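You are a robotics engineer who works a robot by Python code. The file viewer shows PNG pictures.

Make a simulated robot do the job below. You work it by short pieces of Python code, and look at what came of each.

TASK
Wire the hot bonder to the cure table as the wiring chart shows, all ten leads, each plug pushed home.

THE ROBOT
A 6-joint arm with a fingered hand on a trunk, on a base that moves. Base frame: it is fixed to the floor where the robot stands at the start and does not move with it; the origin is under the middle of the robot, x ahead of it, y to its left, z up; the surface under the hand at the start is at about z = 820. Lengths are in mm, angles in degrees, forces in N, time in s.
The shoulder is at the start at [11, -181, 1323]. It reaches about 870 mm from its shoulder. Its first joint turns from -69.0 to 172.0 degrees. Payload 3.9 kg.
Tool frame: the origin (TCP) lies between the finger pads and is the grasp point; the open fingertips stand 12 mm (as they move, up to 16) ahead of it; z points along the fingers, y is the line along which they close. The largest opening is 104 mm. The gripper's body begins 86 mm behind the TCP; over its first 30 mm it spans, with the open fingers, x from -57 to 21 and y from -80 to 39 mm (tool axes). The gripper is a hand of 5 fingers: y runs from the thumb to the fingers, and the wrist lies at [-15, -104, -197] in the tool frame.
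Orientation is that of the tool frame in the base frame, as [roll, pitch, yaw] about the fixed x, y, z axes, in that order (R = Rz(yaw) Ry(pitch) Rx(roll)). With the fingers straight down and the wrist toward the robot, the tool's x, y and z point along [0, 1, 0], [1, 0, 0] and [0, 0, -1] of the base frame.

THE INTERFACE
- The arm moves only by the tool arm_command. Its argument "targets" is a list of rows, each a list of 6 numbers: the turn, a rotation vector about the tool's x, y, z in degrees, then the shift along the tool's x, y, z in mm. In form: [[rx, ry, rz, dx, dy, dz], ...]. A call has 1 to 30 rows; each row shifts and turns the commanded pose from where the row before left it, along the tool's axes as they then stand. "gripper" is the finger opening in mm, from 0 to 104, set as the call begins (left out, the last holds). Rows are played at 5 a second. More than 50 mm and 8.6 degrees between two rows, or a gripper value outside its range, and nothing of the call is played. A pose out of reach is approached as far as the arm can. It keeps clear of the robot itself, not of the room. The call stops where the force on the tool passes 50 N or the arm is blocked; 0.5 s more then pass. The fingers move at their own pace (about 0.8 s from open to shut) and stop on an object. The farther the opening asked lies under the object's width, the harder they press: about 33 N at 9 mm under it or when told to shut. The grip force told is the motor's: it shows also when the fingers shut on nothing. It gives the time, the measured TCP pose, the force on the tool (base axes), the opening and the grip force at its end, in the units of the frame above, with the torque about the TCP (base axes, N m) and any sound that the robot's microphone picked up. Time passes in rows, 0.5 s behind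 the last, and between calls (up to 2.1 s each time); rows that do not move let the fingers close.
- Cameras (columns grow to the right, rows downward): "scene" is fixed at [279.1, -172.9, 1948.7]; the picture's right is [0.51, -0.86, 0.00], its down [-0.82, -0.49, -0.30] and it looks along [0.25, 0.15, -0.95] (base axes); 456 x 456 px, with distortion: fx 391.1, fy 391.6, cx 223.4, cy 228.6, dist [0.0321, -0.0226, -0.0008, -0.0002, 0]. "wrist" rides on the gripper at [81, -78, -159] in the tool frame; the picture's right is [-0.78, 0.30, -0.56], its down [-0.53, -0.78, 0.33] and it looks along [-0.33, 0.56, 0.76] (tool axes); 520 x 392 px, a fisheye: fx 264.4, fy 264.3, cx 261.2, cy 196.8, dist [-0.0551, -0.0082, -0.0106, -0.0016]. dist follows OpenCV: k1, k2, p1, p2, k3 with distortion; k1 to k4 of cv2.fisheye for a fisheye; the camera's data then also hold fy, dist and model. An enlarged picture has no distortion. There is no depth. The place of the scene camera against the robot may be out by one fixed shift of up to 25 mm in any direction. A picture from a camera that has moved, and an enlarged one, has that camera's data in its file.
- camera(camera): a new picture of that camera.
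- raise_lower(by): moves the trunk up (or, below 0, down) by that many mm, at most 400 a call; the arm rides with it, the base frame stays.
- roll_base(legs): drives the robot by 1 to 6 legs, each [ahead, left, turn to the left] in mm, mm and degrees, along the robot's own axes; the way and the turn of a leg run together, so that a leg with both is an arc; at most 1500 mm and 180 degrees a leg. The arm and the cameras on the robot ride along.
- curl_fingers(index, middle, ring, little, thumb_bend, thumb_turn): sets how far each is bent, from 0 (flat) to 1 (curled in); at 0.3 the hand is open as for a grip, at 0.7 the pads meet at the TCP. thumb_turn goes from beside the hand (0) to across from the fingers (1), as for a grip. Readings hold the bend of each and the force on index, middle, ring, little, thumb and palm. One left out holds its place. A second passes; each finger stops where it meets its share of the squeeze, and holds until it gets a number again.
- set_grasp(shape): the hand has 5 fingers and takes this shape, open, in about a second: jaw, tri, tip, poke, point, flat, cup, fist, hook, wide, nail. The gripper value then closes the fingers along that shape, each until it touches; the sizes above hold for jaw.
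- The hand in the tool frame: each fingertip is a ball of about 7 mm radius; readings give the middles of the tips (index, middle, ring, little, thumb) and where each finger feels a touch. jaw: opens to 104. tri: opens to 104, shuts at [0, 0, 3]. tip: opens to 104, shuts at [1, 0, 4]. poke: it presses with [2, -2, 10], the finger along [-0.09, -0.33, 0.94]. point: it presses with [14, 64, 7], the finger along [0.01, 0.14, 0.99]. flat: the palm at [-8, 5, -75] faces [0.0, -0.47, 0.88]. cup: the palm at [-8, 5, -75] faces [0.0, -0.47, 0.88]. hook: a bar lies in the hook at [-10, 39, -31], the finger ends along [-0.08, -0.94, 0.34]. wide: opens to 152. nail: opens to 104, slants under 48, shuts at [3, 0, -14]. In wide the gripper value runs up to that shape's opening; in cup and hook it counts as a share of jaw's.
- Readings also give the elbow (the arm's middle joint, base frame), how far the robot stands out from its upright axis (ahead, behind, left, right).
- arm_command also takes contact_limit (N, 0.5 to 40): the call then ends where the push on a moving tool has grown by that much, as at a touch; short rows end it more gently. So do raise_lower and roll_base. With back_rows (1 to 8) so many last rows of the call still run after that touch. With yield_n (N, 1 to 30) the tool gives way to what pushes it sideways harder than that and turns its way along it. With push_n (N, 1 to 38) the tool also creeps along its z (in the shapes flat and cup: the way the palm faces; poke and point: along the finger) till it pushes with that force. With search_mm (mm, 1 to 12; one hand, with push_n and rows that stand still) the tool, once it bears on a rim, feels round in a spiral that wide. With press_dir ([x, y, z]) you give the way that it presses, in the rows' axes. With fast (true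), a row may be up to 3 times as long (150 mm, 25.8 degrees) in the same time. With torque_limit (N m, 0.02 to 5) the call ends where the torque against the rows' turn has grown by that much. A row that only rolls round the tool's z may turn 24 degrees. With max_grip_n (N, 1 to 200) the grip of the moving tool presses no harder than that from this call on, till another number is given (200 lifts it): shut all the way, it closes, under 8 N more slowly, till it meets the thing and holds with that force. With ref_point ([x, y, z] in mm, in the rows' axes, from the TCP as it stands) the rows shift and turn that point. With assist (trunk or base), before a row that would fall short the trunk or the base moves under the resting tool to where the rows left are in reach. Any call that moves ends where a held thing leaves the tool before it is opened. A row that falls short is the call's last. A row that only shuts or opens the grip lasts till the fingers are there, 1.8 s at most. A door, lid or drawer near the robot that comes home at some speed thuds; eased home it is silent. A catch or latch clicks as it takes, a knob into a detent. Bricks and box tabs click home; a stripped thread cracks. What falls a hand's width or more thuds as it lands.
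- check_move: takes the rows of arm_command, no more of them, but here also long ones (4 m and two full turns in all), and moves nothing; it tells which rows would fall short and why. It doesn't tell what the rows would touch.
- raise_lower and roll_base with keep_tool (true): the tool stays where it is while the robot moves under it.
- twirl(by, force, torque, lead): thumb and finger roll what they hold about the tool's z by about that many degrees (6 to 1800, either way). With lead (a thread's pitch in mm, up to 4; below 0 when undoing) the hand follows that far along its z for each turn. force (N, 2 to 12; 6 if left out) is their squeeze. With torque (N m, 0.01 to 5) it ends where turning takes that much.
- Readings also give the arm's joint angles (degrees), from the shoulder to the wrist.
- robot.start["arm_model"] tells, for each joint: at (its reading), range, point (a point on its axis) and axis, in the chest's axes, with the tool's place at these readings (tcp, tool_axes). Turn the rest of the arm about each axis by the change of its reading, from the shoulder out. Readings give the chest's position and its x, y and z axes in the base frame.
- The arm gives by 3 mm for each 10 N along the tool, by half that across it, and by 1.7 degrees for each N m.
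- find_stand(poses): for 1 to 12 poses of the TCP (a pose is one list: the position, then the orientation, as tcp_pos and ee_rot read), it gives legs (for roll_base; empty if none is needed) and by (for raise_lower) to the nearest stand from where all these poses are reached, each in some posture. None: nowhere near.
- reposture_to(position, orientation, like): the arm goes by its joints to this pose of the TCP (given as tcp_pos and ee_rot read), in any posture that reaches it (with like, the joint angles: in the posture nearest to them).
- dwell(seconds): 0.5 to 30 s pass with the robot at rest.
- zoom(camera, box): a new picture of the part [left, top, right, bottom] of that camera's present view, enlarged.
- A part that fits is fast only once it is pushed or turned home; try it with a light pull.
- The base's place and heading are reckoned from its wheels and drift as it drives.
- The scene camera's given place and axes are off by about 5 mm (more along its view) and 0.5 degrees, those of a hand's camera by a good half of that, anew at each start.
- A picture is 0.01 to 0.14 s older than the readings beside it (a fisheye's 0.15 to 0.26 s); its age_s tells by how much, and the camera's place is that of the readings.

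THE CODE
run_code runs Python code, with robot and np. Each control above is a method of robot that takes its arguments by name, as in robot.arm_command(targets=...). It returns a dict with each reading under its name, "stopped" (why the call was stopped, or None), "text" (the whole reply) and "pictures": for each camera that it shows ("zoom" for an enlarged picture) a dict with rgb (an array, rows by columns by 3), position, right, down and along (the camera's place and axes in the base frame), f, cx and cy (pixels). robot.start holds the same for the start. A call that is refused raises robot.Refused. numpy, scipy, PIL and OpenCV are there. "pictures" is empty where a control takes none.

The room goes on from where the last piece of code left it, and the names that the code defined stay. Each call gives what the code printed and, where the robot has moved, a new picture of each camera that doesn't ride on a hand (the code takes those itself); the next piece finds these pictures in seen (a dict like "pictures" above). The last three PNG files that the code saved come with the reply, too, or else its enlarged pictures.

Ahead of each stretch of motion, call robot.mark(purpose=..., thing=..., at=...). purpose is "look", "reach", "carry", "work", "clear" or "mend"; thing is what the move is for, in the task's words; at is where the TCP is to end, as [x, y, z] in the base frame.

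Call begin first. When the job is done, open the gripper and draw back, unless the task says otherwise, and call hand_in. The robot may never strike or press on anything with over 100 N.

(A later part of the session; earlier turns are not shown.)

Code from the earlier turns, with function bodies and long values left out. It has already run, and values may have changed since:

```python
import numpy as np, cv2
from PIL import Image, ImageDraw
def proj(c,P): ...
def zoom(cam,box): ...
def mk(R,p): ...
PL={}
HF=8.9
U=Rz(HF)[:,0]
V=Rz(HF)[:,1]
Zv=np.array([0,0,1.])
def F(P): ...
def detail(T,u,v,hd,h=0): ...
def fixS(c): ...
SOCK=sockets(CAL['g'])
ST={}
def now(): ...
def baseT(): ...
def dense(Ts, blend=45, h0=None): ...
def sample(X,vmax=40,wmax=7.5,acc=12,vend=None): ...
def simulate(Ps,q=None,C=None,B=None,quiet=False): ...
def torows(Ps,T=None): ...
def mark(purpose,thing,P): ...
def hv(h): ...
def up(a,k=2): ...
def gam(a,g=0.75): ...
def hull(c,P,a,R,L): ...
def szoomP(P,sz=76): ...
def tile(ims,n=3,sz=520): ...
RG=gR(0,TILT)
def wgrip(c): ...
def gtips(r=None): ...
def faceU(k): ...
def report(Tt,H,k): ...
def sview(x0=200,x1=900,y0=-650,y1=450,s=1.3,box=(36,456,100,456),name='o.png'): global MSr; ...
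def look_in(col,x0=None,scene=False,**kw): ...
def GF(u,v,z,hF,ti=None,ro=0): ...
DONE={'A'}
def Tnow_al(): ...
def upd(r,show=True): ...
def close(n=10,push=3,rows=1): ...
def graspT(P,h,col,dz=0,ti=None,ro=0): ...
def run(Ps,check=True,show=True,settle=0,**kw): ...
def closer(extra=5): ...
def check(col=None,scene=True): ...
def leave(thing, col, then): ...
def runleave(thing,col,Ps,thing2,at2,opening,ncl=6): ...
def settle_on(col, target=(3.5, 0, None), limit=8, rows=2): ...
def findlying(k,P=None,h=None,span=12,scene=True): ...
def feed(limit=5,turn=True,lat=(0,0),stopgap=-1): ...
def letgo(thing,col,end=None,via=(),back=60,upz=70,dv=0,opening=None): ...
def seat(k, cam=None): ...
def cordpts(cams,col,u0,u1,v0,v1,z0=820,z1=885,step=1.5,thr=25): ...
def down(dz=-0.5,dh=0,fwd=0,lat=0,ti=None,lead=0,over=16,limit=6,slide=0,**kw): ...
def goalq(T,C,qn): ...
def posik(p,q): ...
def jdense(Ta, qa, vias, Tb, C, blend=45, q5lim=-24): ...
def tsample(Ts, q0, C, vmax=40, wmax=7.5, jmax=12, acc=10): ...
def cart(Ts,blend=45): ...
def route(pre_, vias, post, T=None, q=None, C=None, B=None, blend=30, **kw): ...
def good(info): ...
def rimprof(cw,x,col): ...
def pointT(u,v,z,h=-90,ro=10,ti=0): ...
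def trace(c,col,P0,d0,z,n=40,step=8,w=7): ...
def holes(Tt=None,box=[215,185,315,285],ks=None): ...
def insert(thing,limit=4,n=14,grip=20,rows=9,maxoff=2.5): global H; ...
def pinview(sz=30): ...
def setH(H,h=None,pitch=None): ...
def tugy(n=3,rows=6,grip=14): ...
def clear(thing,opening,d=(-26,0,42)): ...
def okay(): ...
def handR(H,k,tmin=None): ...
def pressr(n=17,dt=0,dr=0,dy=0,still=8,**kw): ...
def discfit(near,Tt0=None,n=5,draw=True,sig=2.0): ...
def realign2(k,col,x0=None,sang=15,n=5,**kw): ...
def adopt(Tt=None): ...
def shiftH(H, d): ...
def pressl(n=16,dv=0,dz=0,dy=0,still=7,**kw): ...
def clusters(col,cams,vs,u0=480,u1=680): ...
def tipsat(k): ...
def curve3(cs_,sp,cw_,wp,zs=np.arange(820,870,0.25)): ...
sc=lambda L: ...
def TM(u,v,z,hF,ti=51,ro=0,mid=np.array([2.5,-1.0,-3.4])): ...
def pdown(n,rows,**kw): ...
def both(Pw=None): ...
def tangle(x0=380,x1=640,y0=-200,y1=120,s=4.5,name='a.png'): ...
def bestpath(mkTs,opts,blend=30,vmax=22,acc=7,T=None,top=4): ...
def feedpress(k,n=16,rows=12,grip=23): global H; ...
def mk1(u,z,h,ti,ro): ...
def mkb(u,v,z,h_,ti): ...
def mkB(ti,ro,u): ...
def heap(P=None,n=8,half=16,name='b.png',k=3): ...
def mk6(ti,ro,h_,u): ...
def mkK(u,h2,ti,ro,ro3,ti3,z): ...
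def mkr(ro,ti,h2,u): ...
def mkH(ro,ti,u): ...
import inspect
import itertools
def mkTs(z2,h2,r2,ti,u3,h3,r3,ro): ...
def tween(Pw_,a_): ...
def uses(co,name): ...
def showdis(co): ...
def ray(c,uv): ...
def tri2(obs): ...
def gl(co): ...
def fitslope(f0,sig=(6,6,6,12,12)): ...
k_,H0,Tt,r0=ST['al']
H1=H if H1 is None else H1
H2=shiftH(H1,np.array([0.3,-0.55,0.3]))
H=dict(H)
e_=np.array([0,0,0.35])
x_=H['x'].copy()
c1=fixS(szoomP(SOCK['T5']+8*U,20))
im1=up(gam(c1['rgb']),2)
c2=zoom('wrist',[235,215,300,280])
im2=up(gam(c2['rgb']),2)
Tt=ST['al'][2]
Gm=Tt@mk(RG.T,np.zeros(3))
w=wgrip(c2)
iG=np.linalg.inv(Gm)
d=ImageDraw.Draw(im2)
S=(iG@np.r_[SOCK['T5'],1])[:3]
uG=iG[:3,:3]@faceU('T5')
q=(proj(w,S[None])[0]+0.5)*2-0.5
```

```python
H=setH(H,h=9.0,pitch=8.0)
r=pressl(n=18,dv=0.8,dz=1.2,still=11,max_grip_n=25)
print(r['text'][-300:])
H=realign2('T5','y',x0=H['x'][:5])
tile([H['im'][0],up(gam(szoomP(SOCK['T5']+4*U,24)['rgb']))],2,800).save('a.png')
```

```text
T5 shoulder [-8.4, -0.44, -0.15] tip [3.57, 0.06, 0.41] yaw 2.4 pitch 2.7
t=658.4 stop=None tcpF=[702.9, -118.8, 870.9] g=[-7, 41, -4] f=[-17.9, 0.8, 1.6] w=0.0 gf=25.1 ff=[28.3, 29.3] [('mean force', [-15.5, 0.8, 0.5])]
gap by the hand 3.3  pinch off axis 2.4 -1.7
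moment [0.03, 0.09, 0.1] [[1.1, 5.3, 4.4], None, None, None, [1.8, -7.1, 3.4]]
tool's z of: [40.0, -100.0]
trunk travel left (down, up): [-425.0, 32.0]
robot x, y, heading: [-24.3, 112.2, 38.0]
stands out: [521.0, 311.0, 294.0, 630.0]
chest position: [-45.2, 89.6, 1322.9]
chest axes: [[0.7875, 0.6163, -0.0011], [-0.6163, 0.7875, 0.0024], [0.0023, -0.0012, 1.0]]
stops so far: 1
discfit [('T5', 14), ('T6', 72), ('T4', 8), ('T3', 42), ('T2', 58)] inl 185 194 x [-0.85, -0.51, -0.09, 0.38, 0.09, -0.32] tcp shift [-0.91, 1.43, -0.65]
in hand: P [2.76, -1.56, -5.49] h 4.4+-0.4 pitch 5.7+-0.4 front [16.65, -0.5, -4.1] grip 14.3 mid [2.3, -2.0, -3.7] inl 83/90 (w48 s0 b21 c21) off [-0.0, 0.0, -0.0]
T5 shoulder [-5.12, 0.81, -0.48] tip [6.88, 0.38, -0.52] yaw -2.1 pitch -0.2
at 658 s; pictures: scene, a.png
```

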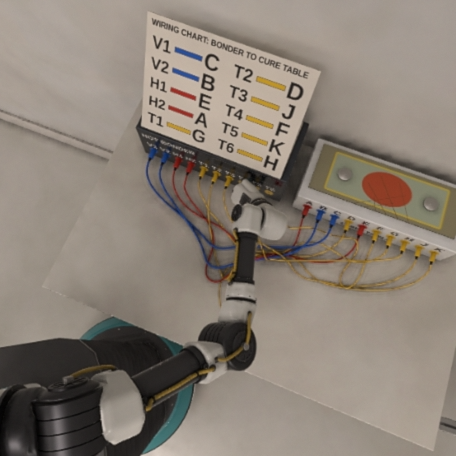

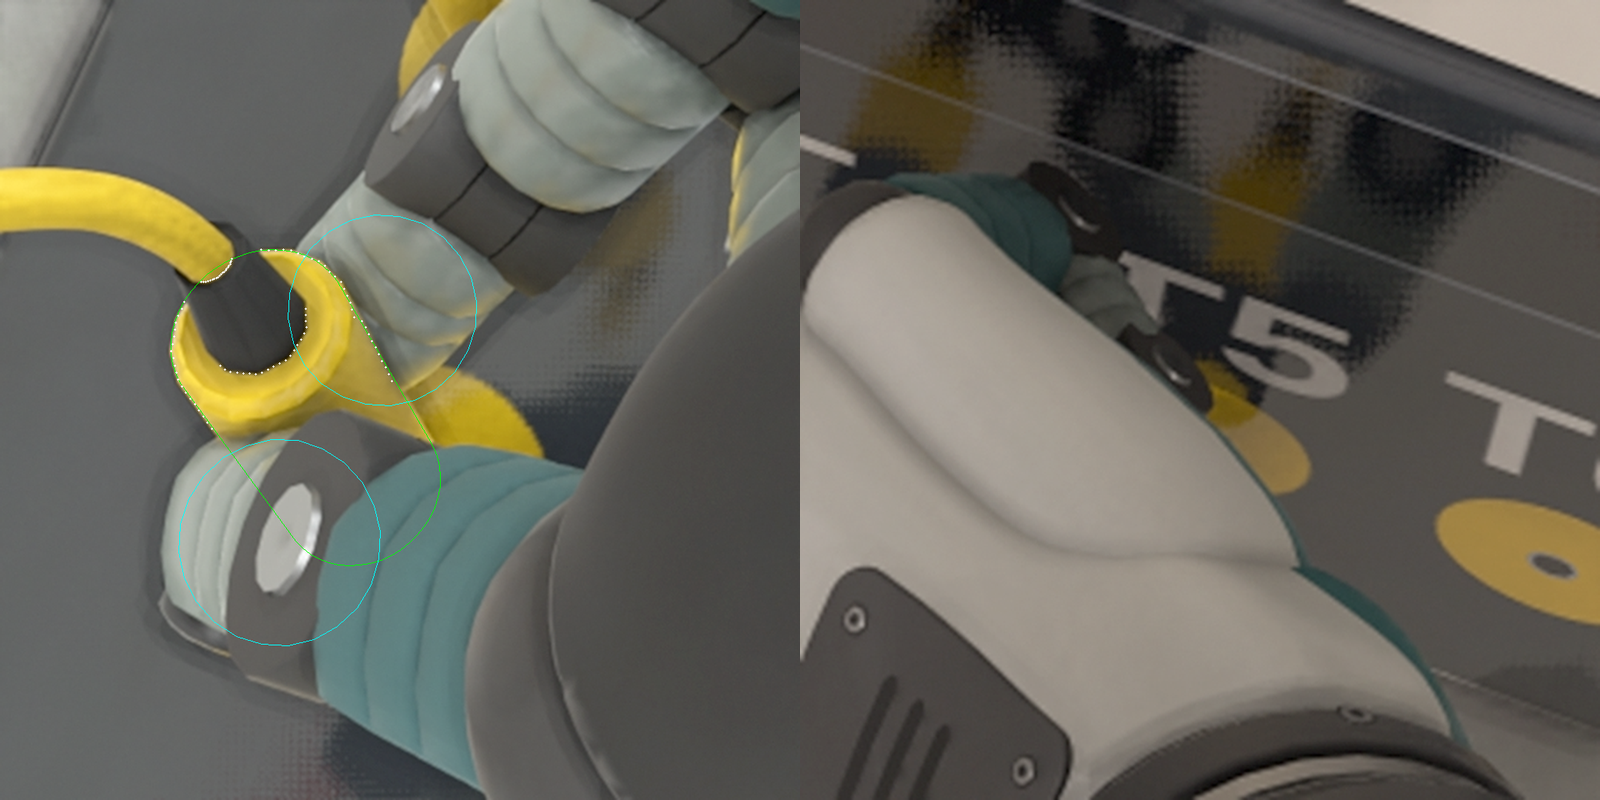

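```python
print(ST['r']['text'][:520])
Tn=Tnow_al()
for t_ in ST['r']['fingertips']: print(F((Tn@np.r_[t_,1])[:3]))
c=robot.camera(camera='wrist')['pictures']['wrist']
c2=zoom('wrist',[230,170,370,310]); 
tile([up(gam(c2['rgb']),2),up(gam(szoomP(SOCK['T5']+20*Zv+20*V,40)['rgb']),2)],2,900).save('a.png')
```

```text
t: 658.4
tcp_pos: [722.7, -35.4, 870.9]
ee_rot: [-174.9, 41.2, -175.6]
wrist_force: [-17.8, -2.0, 1.6]
mean force: [-15.42, -1.65, 0.52]
moment: [0.02, 0.09, 0.1]
width: 0.0
gripper_force: 25.1
shape: tip
bend: [0.67, 1.0, 1.0, 1.0, 0.69, 1.0]
finger forces: [28.3, 0.1, 0.1, 0.0, 29.3, 0.0]
fingertips: [[0.3, 7.9, 4.5], [-7.3, -1.3, -58.9], [-26.0, -4.0, -65.1], [-36.5, -5.1, -70.0], [1.9, -12.0, 3.9]]
touch: [[1.1, 5.3, 4.4], -, -, -, [1.8, -7.1, 3.4]]
joint angles: [10.2, 47.5, 0.0, 69.4, 75.2, -42.2, -97.4]
elbo
[ 708.1 -112.2  866.3]
[ 671.5 -113.9  919.4]
[ 681.2 -116.5  936.6]
[ 685.7 -117.4  947.3]
[ 704.3 -131.8  867.1]
at 658 s; pictures: a.png
```

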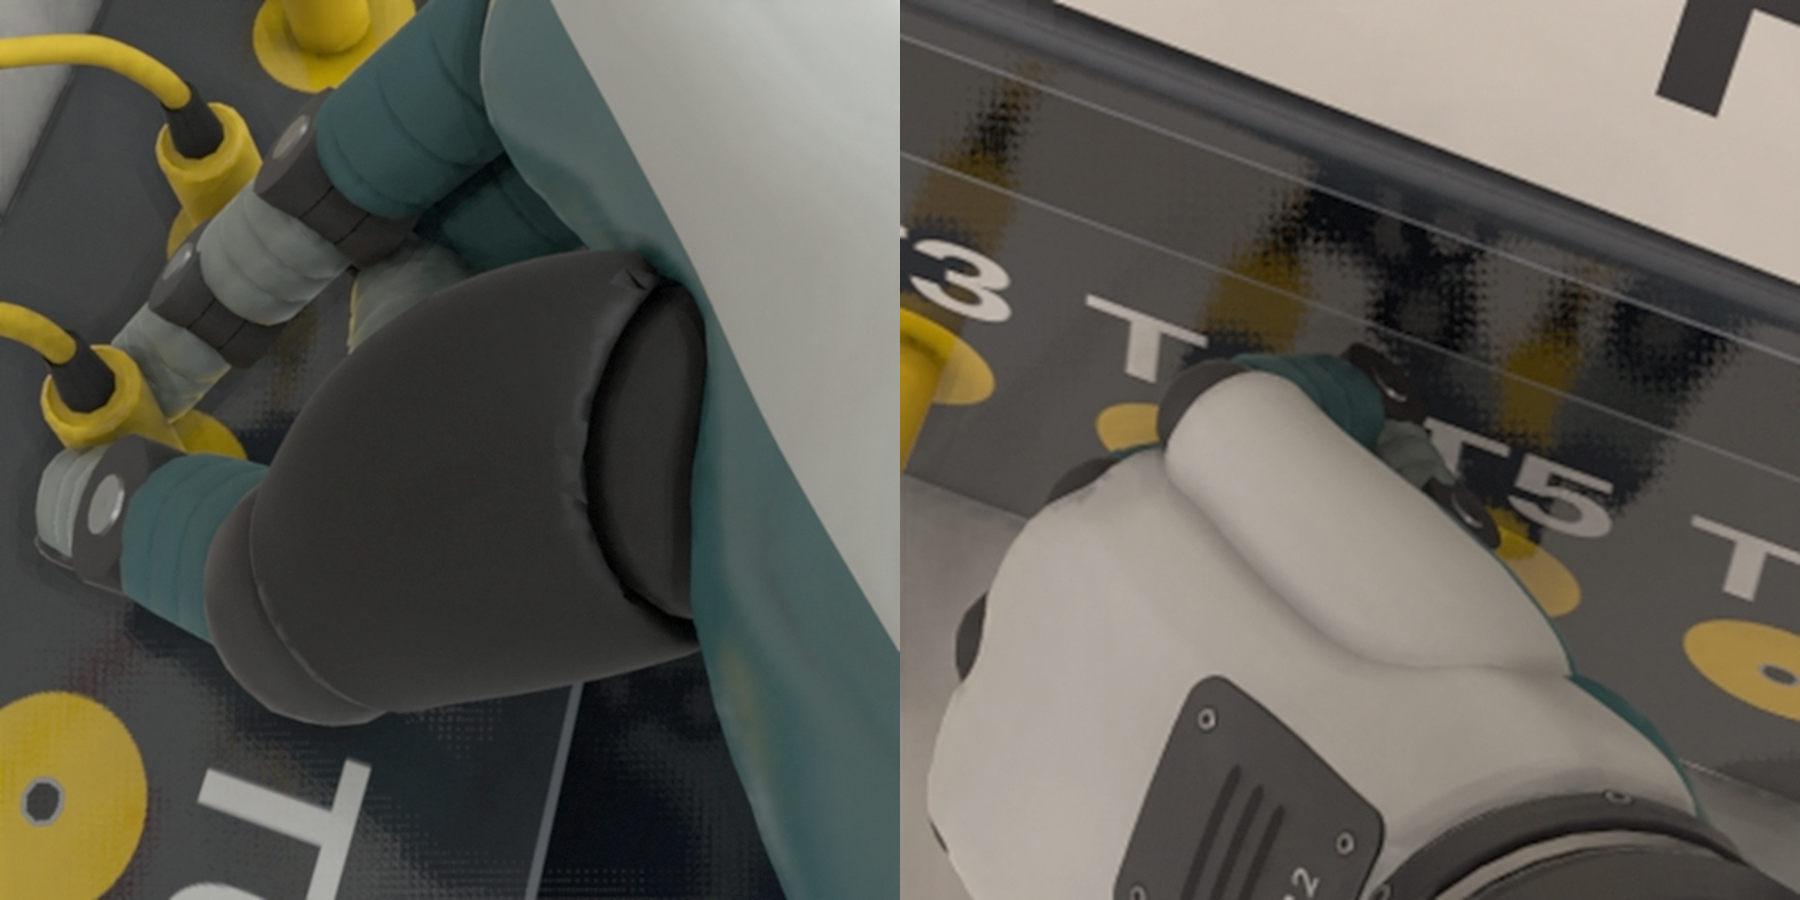

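```python
r=pressl(n=18,dv=-0.5,dz=0.3,dy=6,still=8,max_grip_n=25)
print(r['text'][-200:], r.get('sound'))
H=realign2('T5','y',x0=H['x'][:5])
tile([H['im'][0],up(gam(szoomP(SOCK['T5']+4*U,24)['rgb']))],2,800).save('a.png')
```

```text
t=660.6 stop=None tcpF=[708.0, -121.8, 871.9] g=[-1, 41, -4] f=[-18.4, 0.0, 1.7] w=0.0 gf=24.8 ff=[28.5, 28.6] [('mean force', [-16.1, 0.1, 0.9]), ('heard', 'snap')]
gap by the hand -0.2  pinch off axis -1.5 0.6
moment [-0.0, 0.12, 0.04] [[2.6, 5.0, 5.3], None, None, None, [2.7, -7.4, 3.6]]
.0]
stands out: [523.0, 311.0, 294.0, 652.0]
chest position: [-45.3, 89.6, 1322.9]
chest axes: [[0.7875, 0.6163, -0.001], [-0.6163, 0.7875, 0.0024], [0.0023, -0.0013, 1.0]]
heard: snap
stops so far: 1 None
discfit [('T5', 14), ('T6', 72), ('T4', 10), ('T3', 35), ('T2', 51)] inl 175 182 x [-0.61, 0.26, 0.02, 0.3, 0.04, -0.21] tcp shift [-0.38, 0.56, -0.5]
in hand: P [2.53, -1.43, -6.01] h 1.7+-0.4 pitch 4.3+-0.4 front [16.48, -1.02, -4.96] grip 15.3 mid [1.2, -1.8, -4.6] inl 86/89 (w47 s0 b21 c21) off [0.0, 0.0, -0.0]
T5 shoulder [-0.75, 0.38, -0.49] tip [11.24, 0.61, -0.83] yaw 1.1 pitch -1.6
at 661 s; pictures: scene, a.png
```

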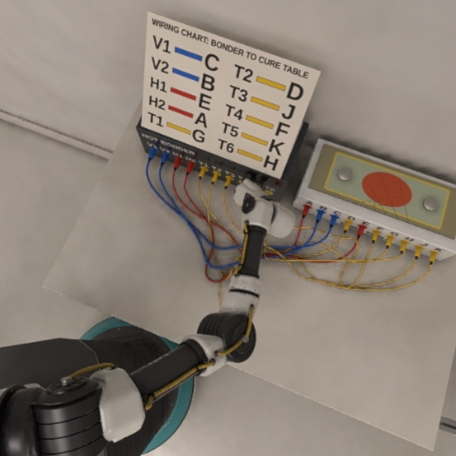

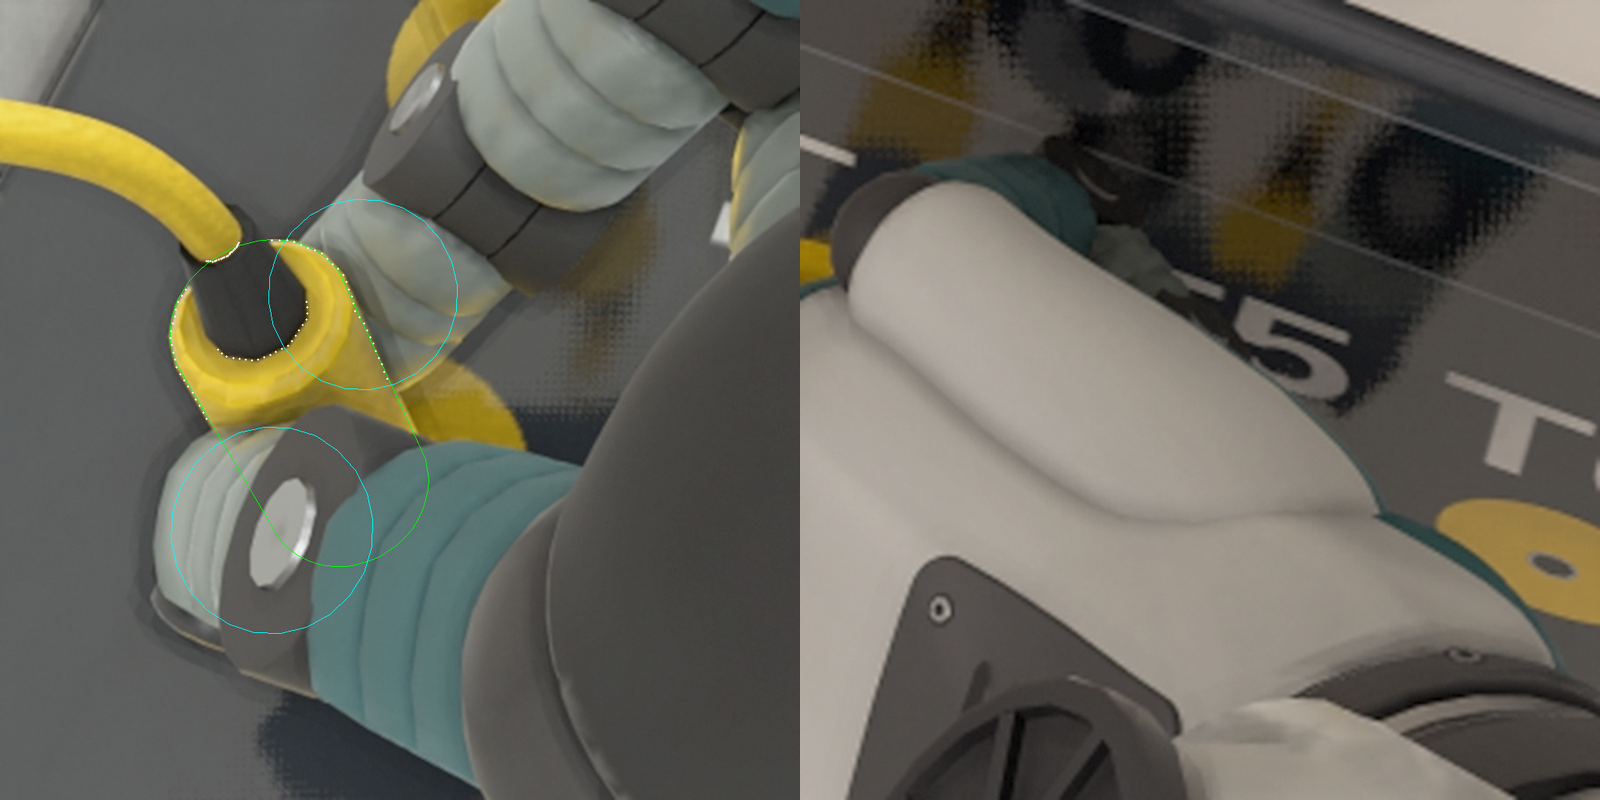

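```python
r=tugy(n=2.2)
H=realign2('T5','y',x0=H['x'][:5])
sview()
```

```text
t=662.0 stop=None tcpF=[705.4, -121.5, 869.8] g=[-1, 42, -4] f=[5.4, -0.7, -2.1] w=0.0 gf=14.3 ff=[14.7, 15.5] [('mean force', [-0.0, -1.1, -1.2])]
gap by the hand 3.2  pinch off axis 0.4 -2.2
discfit [('T5', 18), ('T6', 72), ('T4', 9), ('T3', 33), ('T2', 52)] inl 175 184 x [-0.57, 1.49, 0.74, 0.31, 0.06, -0.29] tcp shift [0.96, 0.05, -0.44]
in hand: P [5.64, -1.25, -5.38] h 2.6+-0.5 pitch 2.5+-0.4 front [19.62, -0.61, -4.78] grip 17.3 mid [2.3, -1.6, -4.2] inl 81/85 (w43 s0 b21 c21) off [-0.0, 0.0, -0.0]
T5 shoulder [-0.73, 0.82, -0.42] tip [11.25, 1.17, -1.0] yaw 1.7 pitch -2.8
at 662 s; pictures: scene, o.png
```

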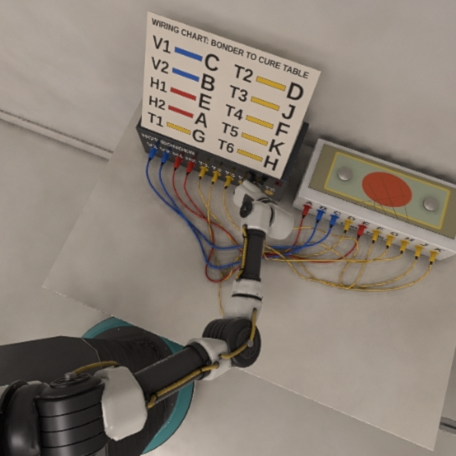

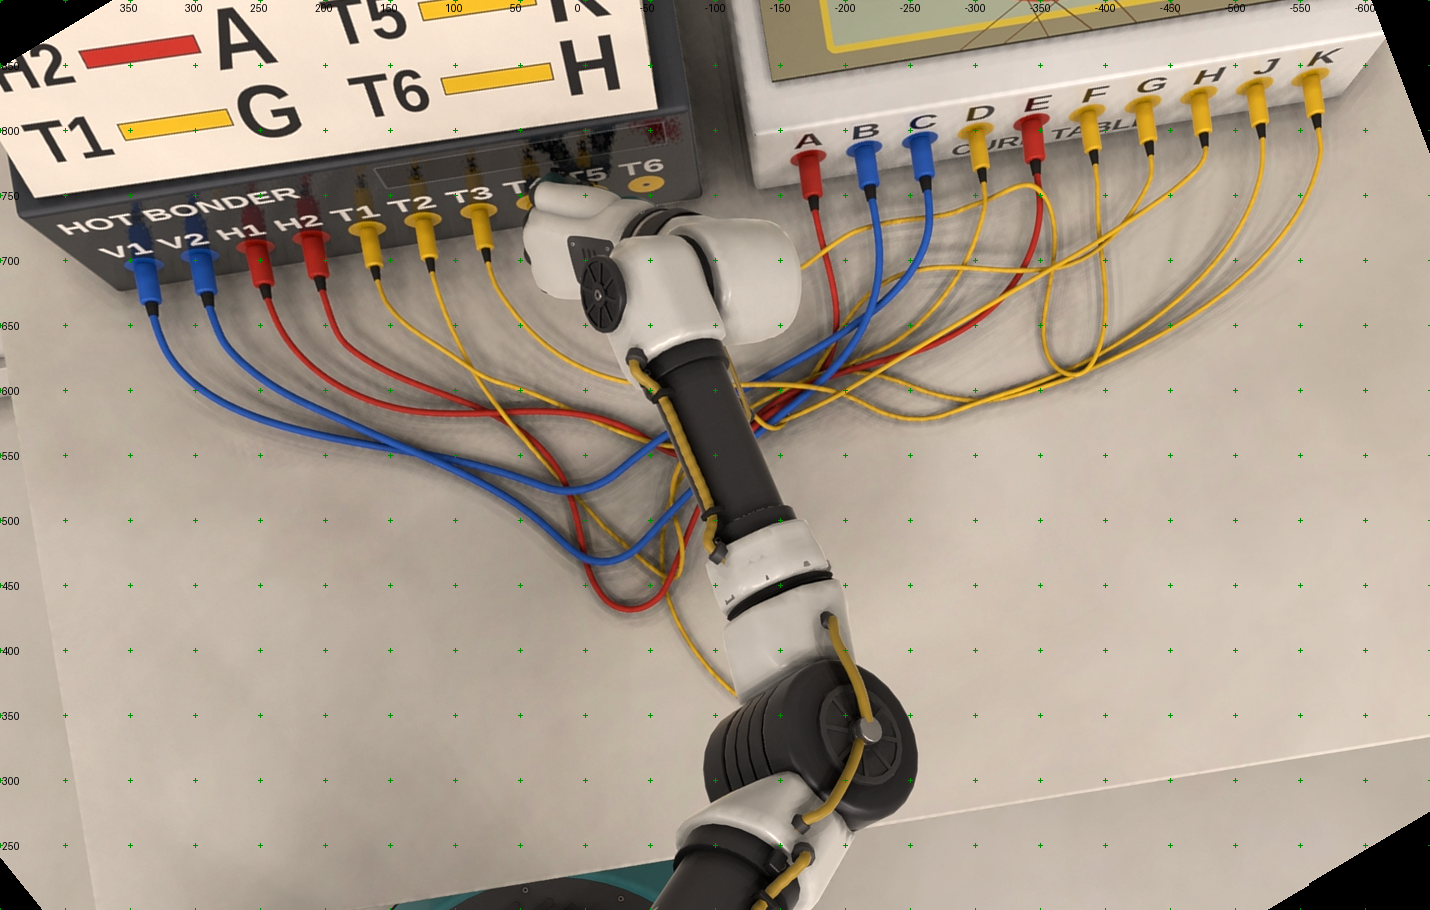

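```python
DONE.add('T5'); adopt(ST['al'][2])
bs=F(baseT()[:3,3]); Bh=np.degrees(np.arctan2(baseT()[1,0],baseT()[0,0]))-HF; stn=(bs[0],bs[1],Bh); print(stn)
P5,h5=PL['y5b']
for ti,ro in ((49,0),(49,3.5),(47,3.5),(47,5)):
    print(ti,ro,detail(graspT(P5,h5,'y',-1.5,ti,ro),*stn),'| pre',detail(graspT(P5,h5,'y',45,ti,ro),*stn))
Tpre=graspT(P5+6*hv(h5+180),h5,'y',42,48,2)
T=now()
def mkTs(v1,h1,r1,v2,h2,r2,u3,v3,h3):
    return [mk(T[:3,:3],T[:3,3]-10*U+22*Zv),GF(650,v1,912,h1,42,r1),GF(550,v2,925,h2,44,r2),GF(u3,v3,905,h3,47,r2*0.3),Tpre]
opts=list(itertools.product([-150],[-12],[-26,-20],[-230,-260],[-55],[-20],[410],[-260,-290],[-95,-105]))
out=bestpath(mkTs,opts,blend=30,vmax=34,acc=9,top=6)
```

```text
(np.float64(-17.710431904277605), np.float64(126.93690924207041), np.float64(30.49601220094783))
49 0 m 6 q [-35, 19, 106, -37, -96, 55] col 66 tb 27 bx 377 | pre m 12 q [-38, 23, 116, -34, -103, 53] col 66 tb 73 bx 377
49 3.5 m 2 q [-35, 17, 105, -41, -95, 57] col 61 tb 19 bx 381 | pre m 13 q [-38, 21, 115, -38, -102, 54] col 61 tb 64 bx 381
47 3.5 m 5 q [-36, 18, 106, -40, -94, 59] col 63 tb 25 bx 383 | pre m 14 q [-39, 22, 116, -36, -101, 56] col 63 tb 70 bx 383
47 5 m 3 q [-36, 17, 106, -42, -93, 60] col 61 tb 21 bx 385 | pre m 15 q [-39, 21, 116, -38, -100, 57] col 61 tb 66 bx 385
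(-150, -12, -26, -260, -55, -20, 410, -260, -95) n 23 dq 24 q5 41 tb 67 bx 38 col 61 [14. 44. 25. 80. 13. 64.]
(-150, -12, -26, -230, -55, -20, 410, -260, -105) n 24 dq 25 q5 41 tb 67 bx 38 col 61 [10. 44. 27. 80. 13. 64.]
(-150, -12, -20, -230, -55, -20, 410, -260, -95) n 22 dq 26 q5 40 tb 67 bx 38 col 61 [ 6. 44. 25. 80. 13. 64.]
(-150, -12, -26, -230, -55, -20, 410, -260, -95) n 23 dq 27 q5 41 tb 67 bx 38 col 61 [ 6. 44. 25. 80. 13. 64.]
(-150, -12, -26, -230, -55, -20, 410, -290, -95) n 23 dq 29 q5 41 tb 134 bx 38 col 109 [ 0. 28.  8. 80. 18. 24.]
(-150, -12, -26, -260, -55, -20, 410, -290, -95) n 23 dq 30 q5 40 tb 67 bx 38 col 61 [ 0. 44. 25. 80. 13. 64.]
at 662 s; pictures: none, as the robot has not moved
```

```python
def mkTs(u2,v2,h2,r2,u3,v3,h3,z3):
    return [mk(T[:3,:3],T[:3,3]-10*U+22*Zv),GF(650,-150,912,-12,42,-24),GF(u2,v2,920,h2,44,r2),GF(u3,v3,z3,h3,47,r2*0.3),Tpre]
opts=list(itertools.product([560,590],[-170,-210],[-60,-75],[-20],[430,470],[-190,-230],[-105,-115],[895]))
out=bestpath(mkTs,opts,blend=35,vmax=32,acc=9,top=6)
print(out[0][3]['Q'].round())
```

```text
(560, -210, -75, -20, 430, -190, -115, 895) n 26 dq 15 q5 41 tb 67 bx 38 col 61 [29. 44. 29. 80. 10. 64.]
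(560, -170, -75, -20, 430, -190, -115, 895) n 26 dq 15 q5 41 tb 67 bx 38 col 61 [29. 44. 29. 80. 10. 64.]
(560, -210, -75, -20, 470, -230, -115, 895) n 27 dq 15 q5 41 tb 67 bx 38 col 61 [29. 44. 29. 80. 11. 64.]
(590, -210, -75, -20, 470, -190, -105, 895) n 26 dq 15 q5 41 tb 67 bx 38 col 61 [29. 44. 29. 80. 13. 64.]
(560, -170, -75, -20, 470, -230, -115, 895) n 27 dq 15 q5 41 tb 67 bx 38 col 61 [29. 44. 29. 80. 11. 64.]
(590, -210, -60, -20, 470, -190, -115, 895) n 27 dq 15 q5 41 tb 67 bx 38 col 61 [29. 44. 29. 80. 11. 64.]
[[  11.   49.   67.   83.  -46. -108.]
 [  10.   50.   68.   84.  -45. -107.]
 [   5.   53.   75.   82.  -43. -100.]
 [  -0.   54.   83.   69.  -41.  -86.]
 [  -4.   54.   89.   54.  -43.  -72.]
 [  -7.   54.   94.   42.  -47.  -61.]
 [  -9.   53.   96.   33.  -50.  -50.]
 [ -10.   53.   98.   27.  -53.  -39.]
 [ -11.   52.   99.   21.  -56.  -30.]
 [ -11.   51.  100.   17.  -60.  -23.]
 [ -11.   50.  101.   13.  -64.  -16.]
 [ -11.   48.  101.   10.  -69.  -10.]
 [ -10.   47.  101.    7.  -73.   -5.]
 [  -9.   46.  100.    4.  -78.    0.]
 [  -9.   44.  101.    2.  -82.    6.]
 [ -10.   42.  102.   -3.  -86.   12.]
 [ -11.   39.  104.   -8.  -91.   18.]
 [ -12.   35.  104.  -13.  -95.   23.]
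 [ -12.   32.  105.  -18.  -99.   28.]
 [ -12.   29.  105.  -23. -103.   32.]
 [ -15.   26.  106.  -26. -105.   37.]
 [ -21.   26.  109.  -29. -105.   41.]
 [ -26.   24.  112.  -31. -105.   45.]
 [ -30.   23.  114.  -33. -104.   48.]
 [ -34.   22.  115.  -35. -103.   51.]
 [ -36.   21.  115.  -37. -102.   52.]
 [ -37.   21.  115.  -37. -102.   53.]]
at 662 s; pictures: none, as the robot has not moved
```

```python
Ps=[T,T]+list(out[0][2])
mark('clear','plug in socket T5',T[:3,3]-10*U+22*Zv)
rows=torows(Ps); print(robot.check_move(targets=rows[:30])['text'][:60])
mark('reach','free plug of the yellow lead from H',Tpre[:3,3])
r=run(Ps,gripper=23,settle=1)
print(r['stopped'])
im=findlying('y5b',span=12)
tile([im,seat('T5'),seat('T4')],3,620).save('a.png')
sview()
```

```text
every row is in reach
fingertips at the last pose, as now be
t=669.7 stop=None tcpF=[292.1, -226.2, 875.6] g=[-119, 48, 2] f=[0.9, 0.8, 0.2] w=22.5 gf=0.1 ff=[0.1, 0.0] 
None
y5b F [ 289.3 -230.4  827. ] hF -121.5 107 107 [0.1 1.3 0.6 0.4]
T5 gap -0.2 side -0.3 70 83 | T4 gap -1.1 side -0.2 65 76 |
at 670 s; pictures: scene, a.png, o.png
```

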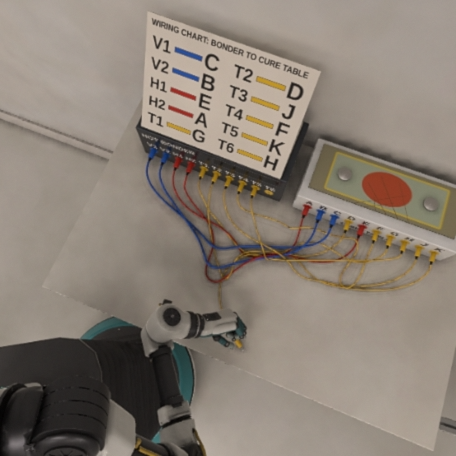

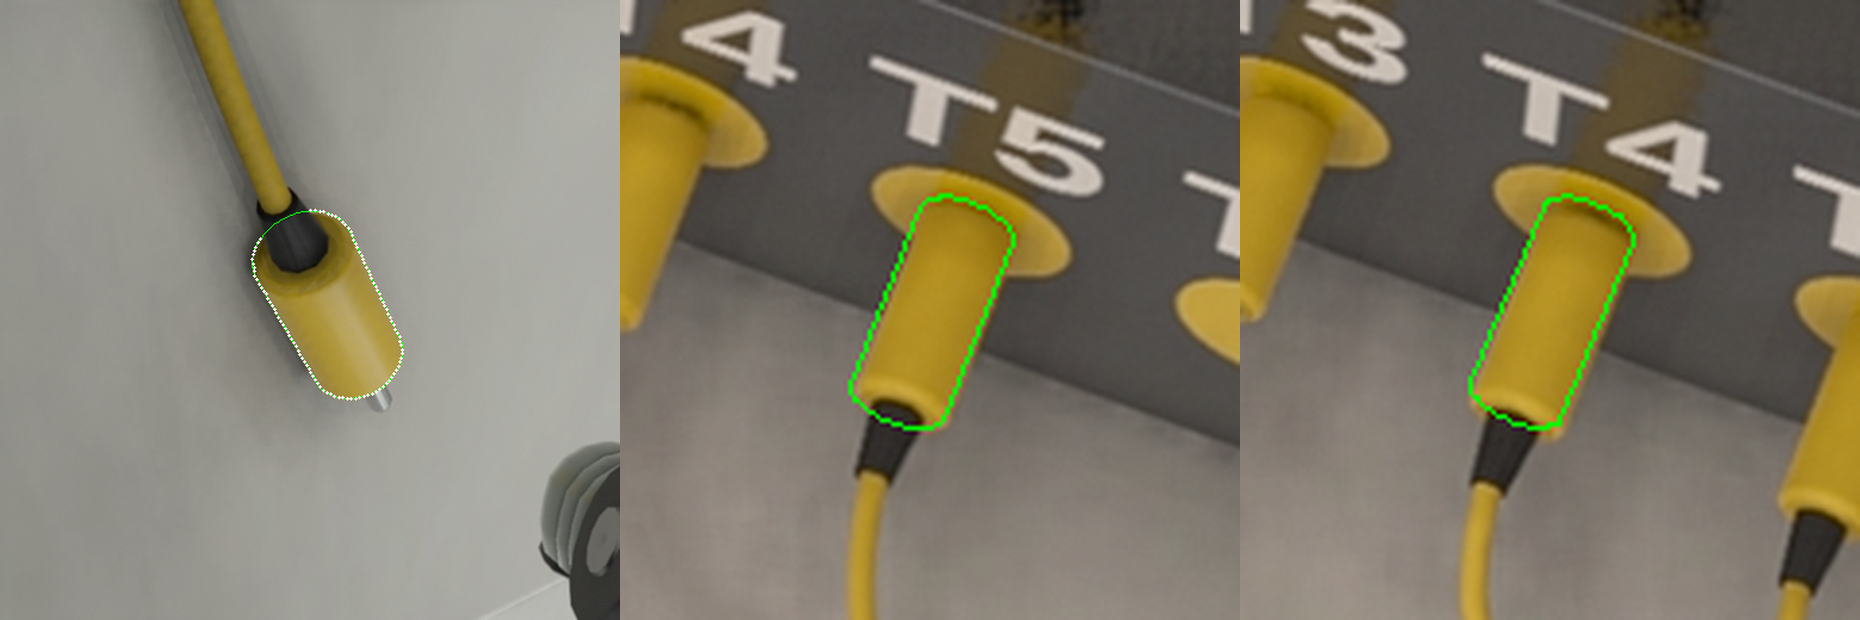

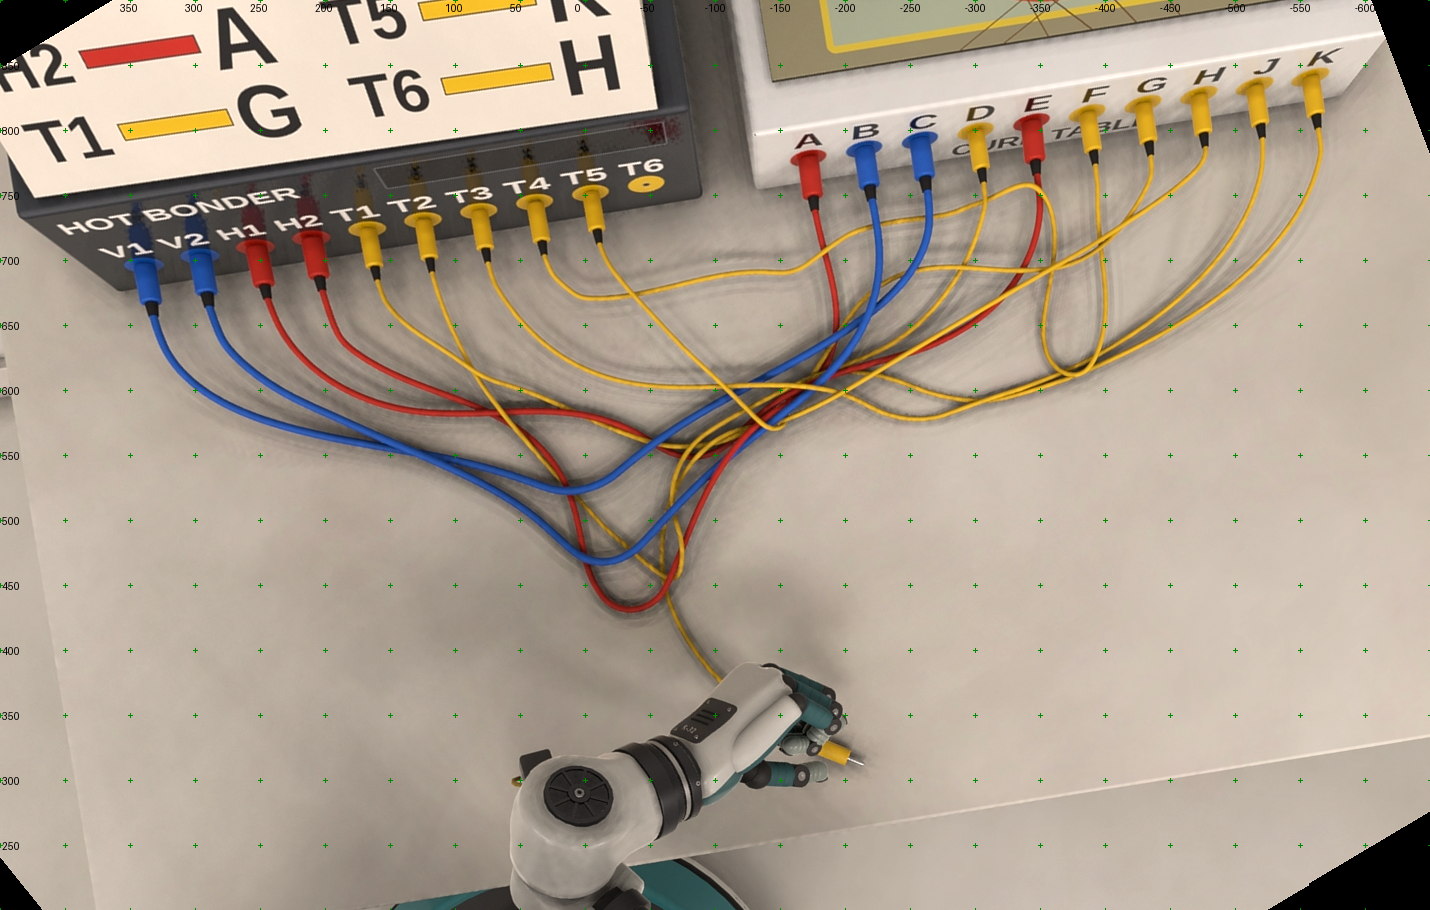

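```python
k,f,Tt,c=ST['aim']
Tg=graspT(f['P']+1.0*hv(f['h']),f['h']+2,'y',-1.6,48,3.0); print(detail(Tg,*stn))
Ps=sample(dense([Tt,mk(Tg[:3,:3],Tg[:3,3]+15*Zv),Tg],blend=7),vmax=12,acc=6); info=simulate(Ps,quiet=True); assert info['err']<1
mark('reach','free plug of the yellow lead from H',Tg[:3,3])
r=upd(robot.arm_command(targets=torows(Ps,Tt),contact_limit=4)); ST['ti']=48
print(r['touch'])
f5=dict(f); f5['pitch']=0.0
f5,Tt=fitslope(f5,sig=(3,3,3,5,0.5))
both()
```

```text
m 4 q [-35, 17, 106, -41, -95, 57] col 57 tb 23 bx 382
t=672.4 stop=stopped in row 6: the force on the tool changed by as much as was asked; th tcpF=[292.4, -229.8, 830.5] g=[-119, 48, 3] f=[0.0, -0.5, 2.0] w=23.4 gf=0.0 ff=[0.0, 1.6] 
[None, None, None, None, [2.3, -21.6, 11.9]]
plug [ 288.2 -232.3  827. ] h -121.5 pitch -0.1 80 81 tips mid: along -2.9 left 2.2 above 2.6 tips z [829.9 829.4]
at 672 s; pictures: scene, a.png
```

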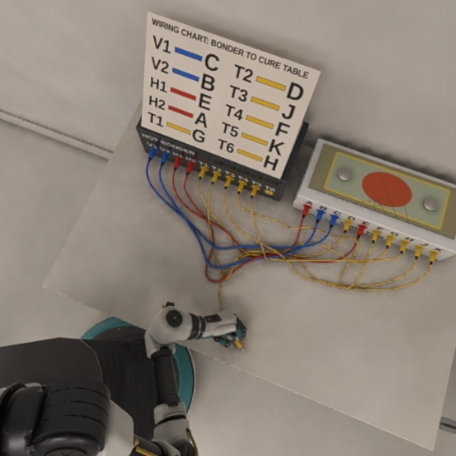

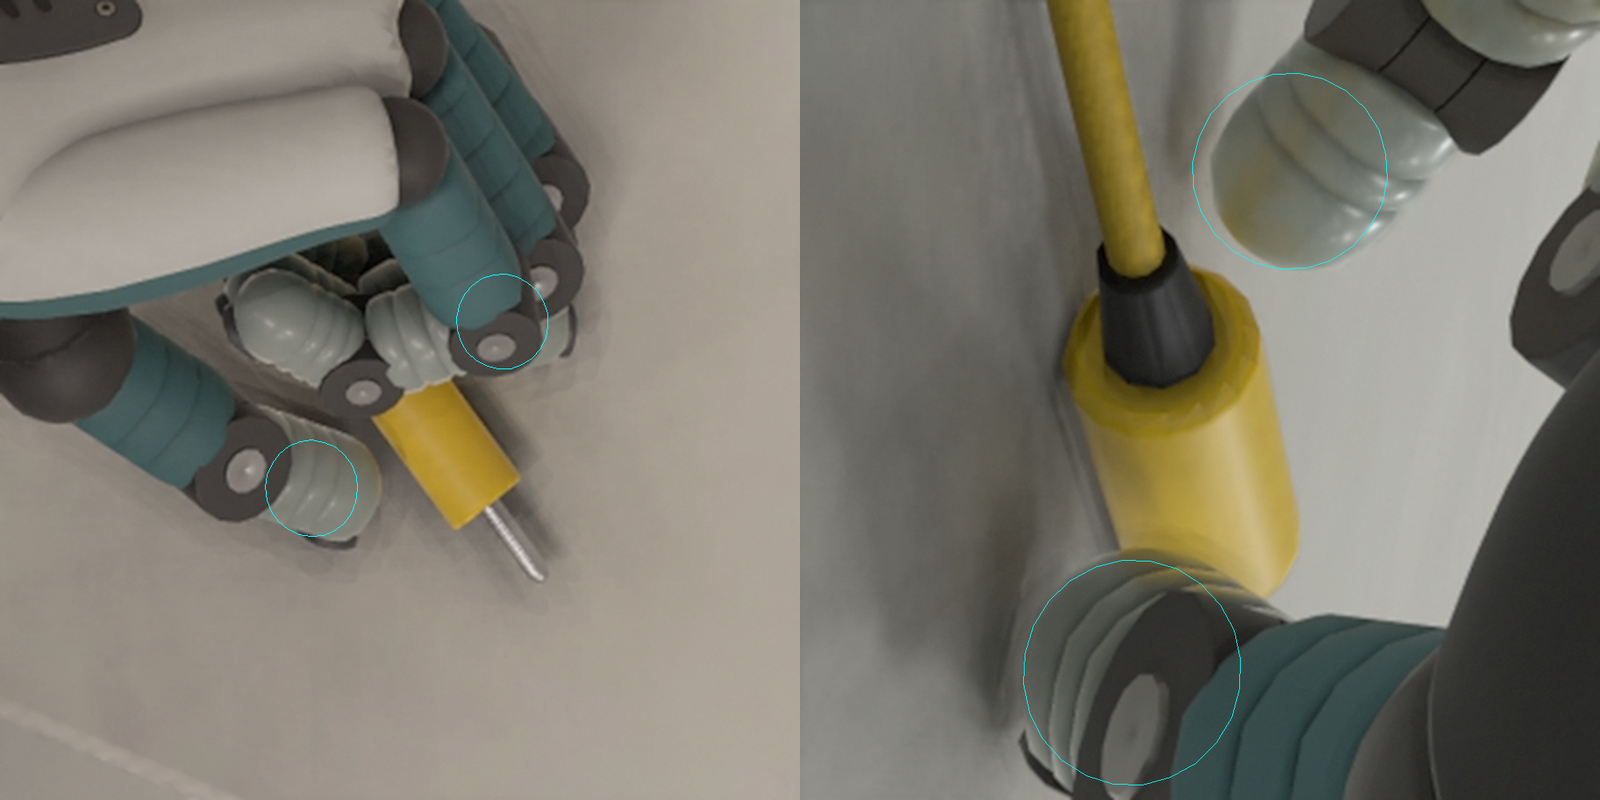

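```python
Tg=graspT(f5['P']+0.6*hv(f5['h']),f5['h']+2,'y',-1.7,52,-0.5); print(detail(Tg,*stn),F(Tg[:3,3]))
Ps=sample(dense([Tt,Tg]),vmax=6,wmax=3,acc=4); info=simulate(Ps,quiet=True); assert info['err']<1
r=upd(robot.arm_command(targets=torows(Ps,Tt)+[[0]*6],contact_limit=5)); ST['ti']=52
print(r['touch'])
f5,Tt=fitslope(f5,sig=(3,3,3,5,0.5))
```

```text
m 2 q [-33, 17, 104, -40, -97, 52] col 60 tb 20 bx 375 [ 291.  -227.2  828.2]
t=673.7 stop=stopped in row 4: the force on the tool changed by as much as was asked; th tcpF=[292.8, -227.1, 830.5] g=[-119, 52, 0] f=[0.0, -1.2, 1.9] w=24.0 gf=0.0 ff=[0.1, 2.7] 
[None, None, None, None, [3.4, -22.9, 11.0]]
plug [ 287.3 -232.6  827. ] h -121.4 pitch -0.3 83 88 tips mid: along -3.6 left 0.6 above 1.2 tips z [828.  828.5]
at 674 s; pictures: scene, a.png
```

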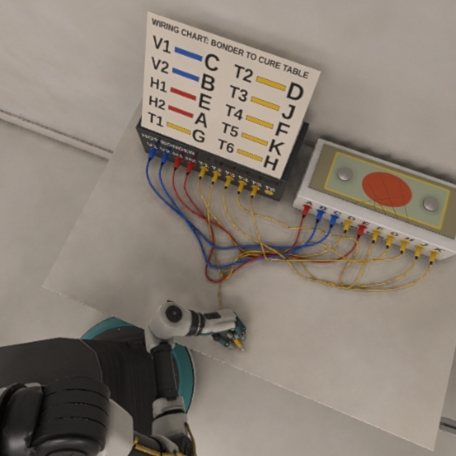

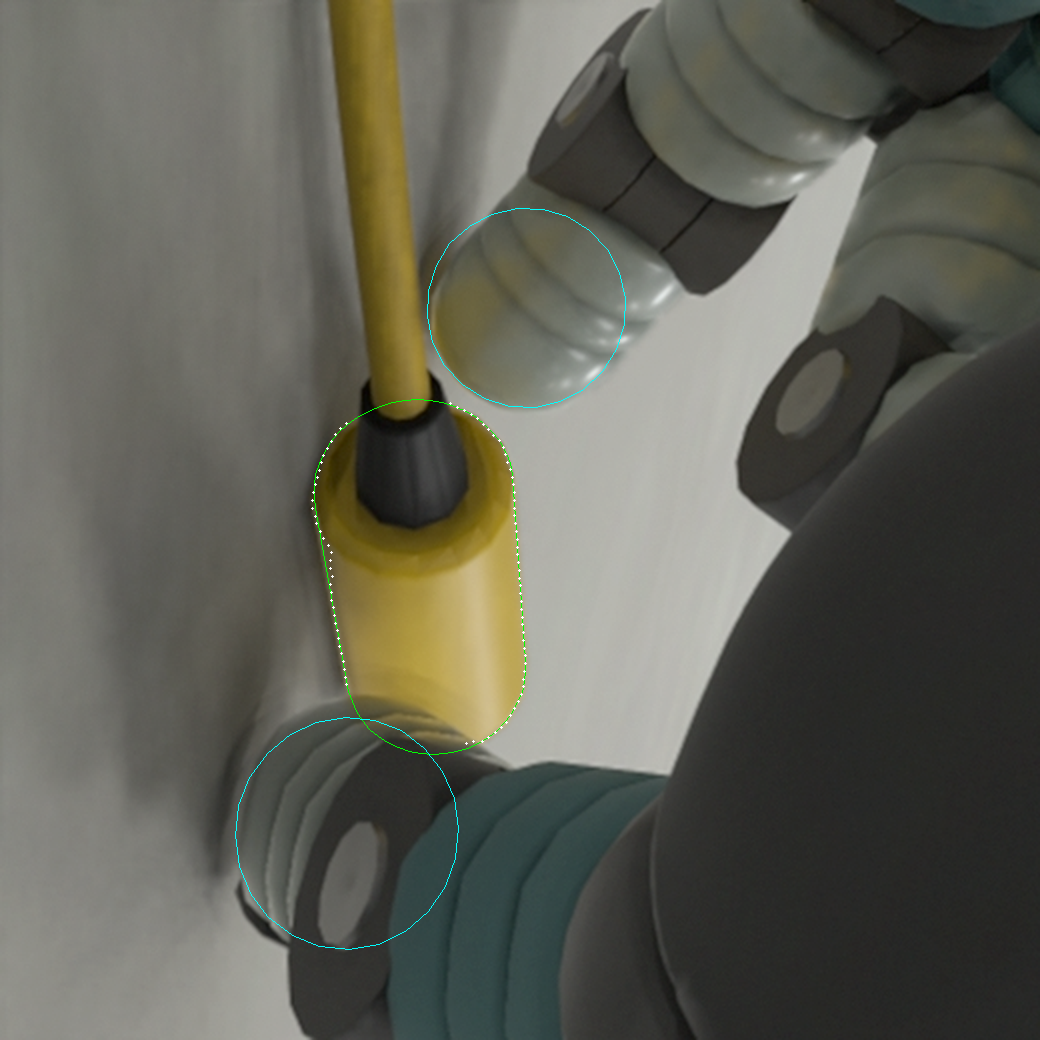

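```python
r=close(12,4.5,3)
H=look_in('y')
gt=gtips(); ax=H['a']; d=(gt[0]+gt[4])/2-H['P']; print('off axis',(d-ax*(d@ax)).round(1), ST['r']['touch'],ST['r']['fingertips'])
H['im'][0].save('a.png')
```

```text
t=675.7 stop=None tcpF=[293.1, -226.8, 831.0] g=[-119, 52, 1] f=[0.2, 0.7, 2.8] w=3.4 gf=11.8 ff=[15.6, 12.4] [('mean force', [0.8, -1.2, 5.5])]
in hand: P [5.92, -0.95, -4.44] h -2.7+-0.5 pitch -4.6+-0.3 front [19.86, -1.61, -5.56] grip 17.4 mid [2.7, -0.5, -2.5] inl 92/95 (w53 s0 b21 c21) off [0.0, 0.0, -0.0]
off axis [0.1 0.3 1.6] [[1.7, 7.1, 6.1], None, None, None, [0.3, -5.7, 3.4]] [[0.9, 9.7, 4.5], [-8.3, -3.0, -54.3], [-25.3, -7.3, -62.7], [-35.7, -6.8, -68.6], [-0.9, -10.7, 2.9]]
at 676 s; pictures: scene, a.png
```

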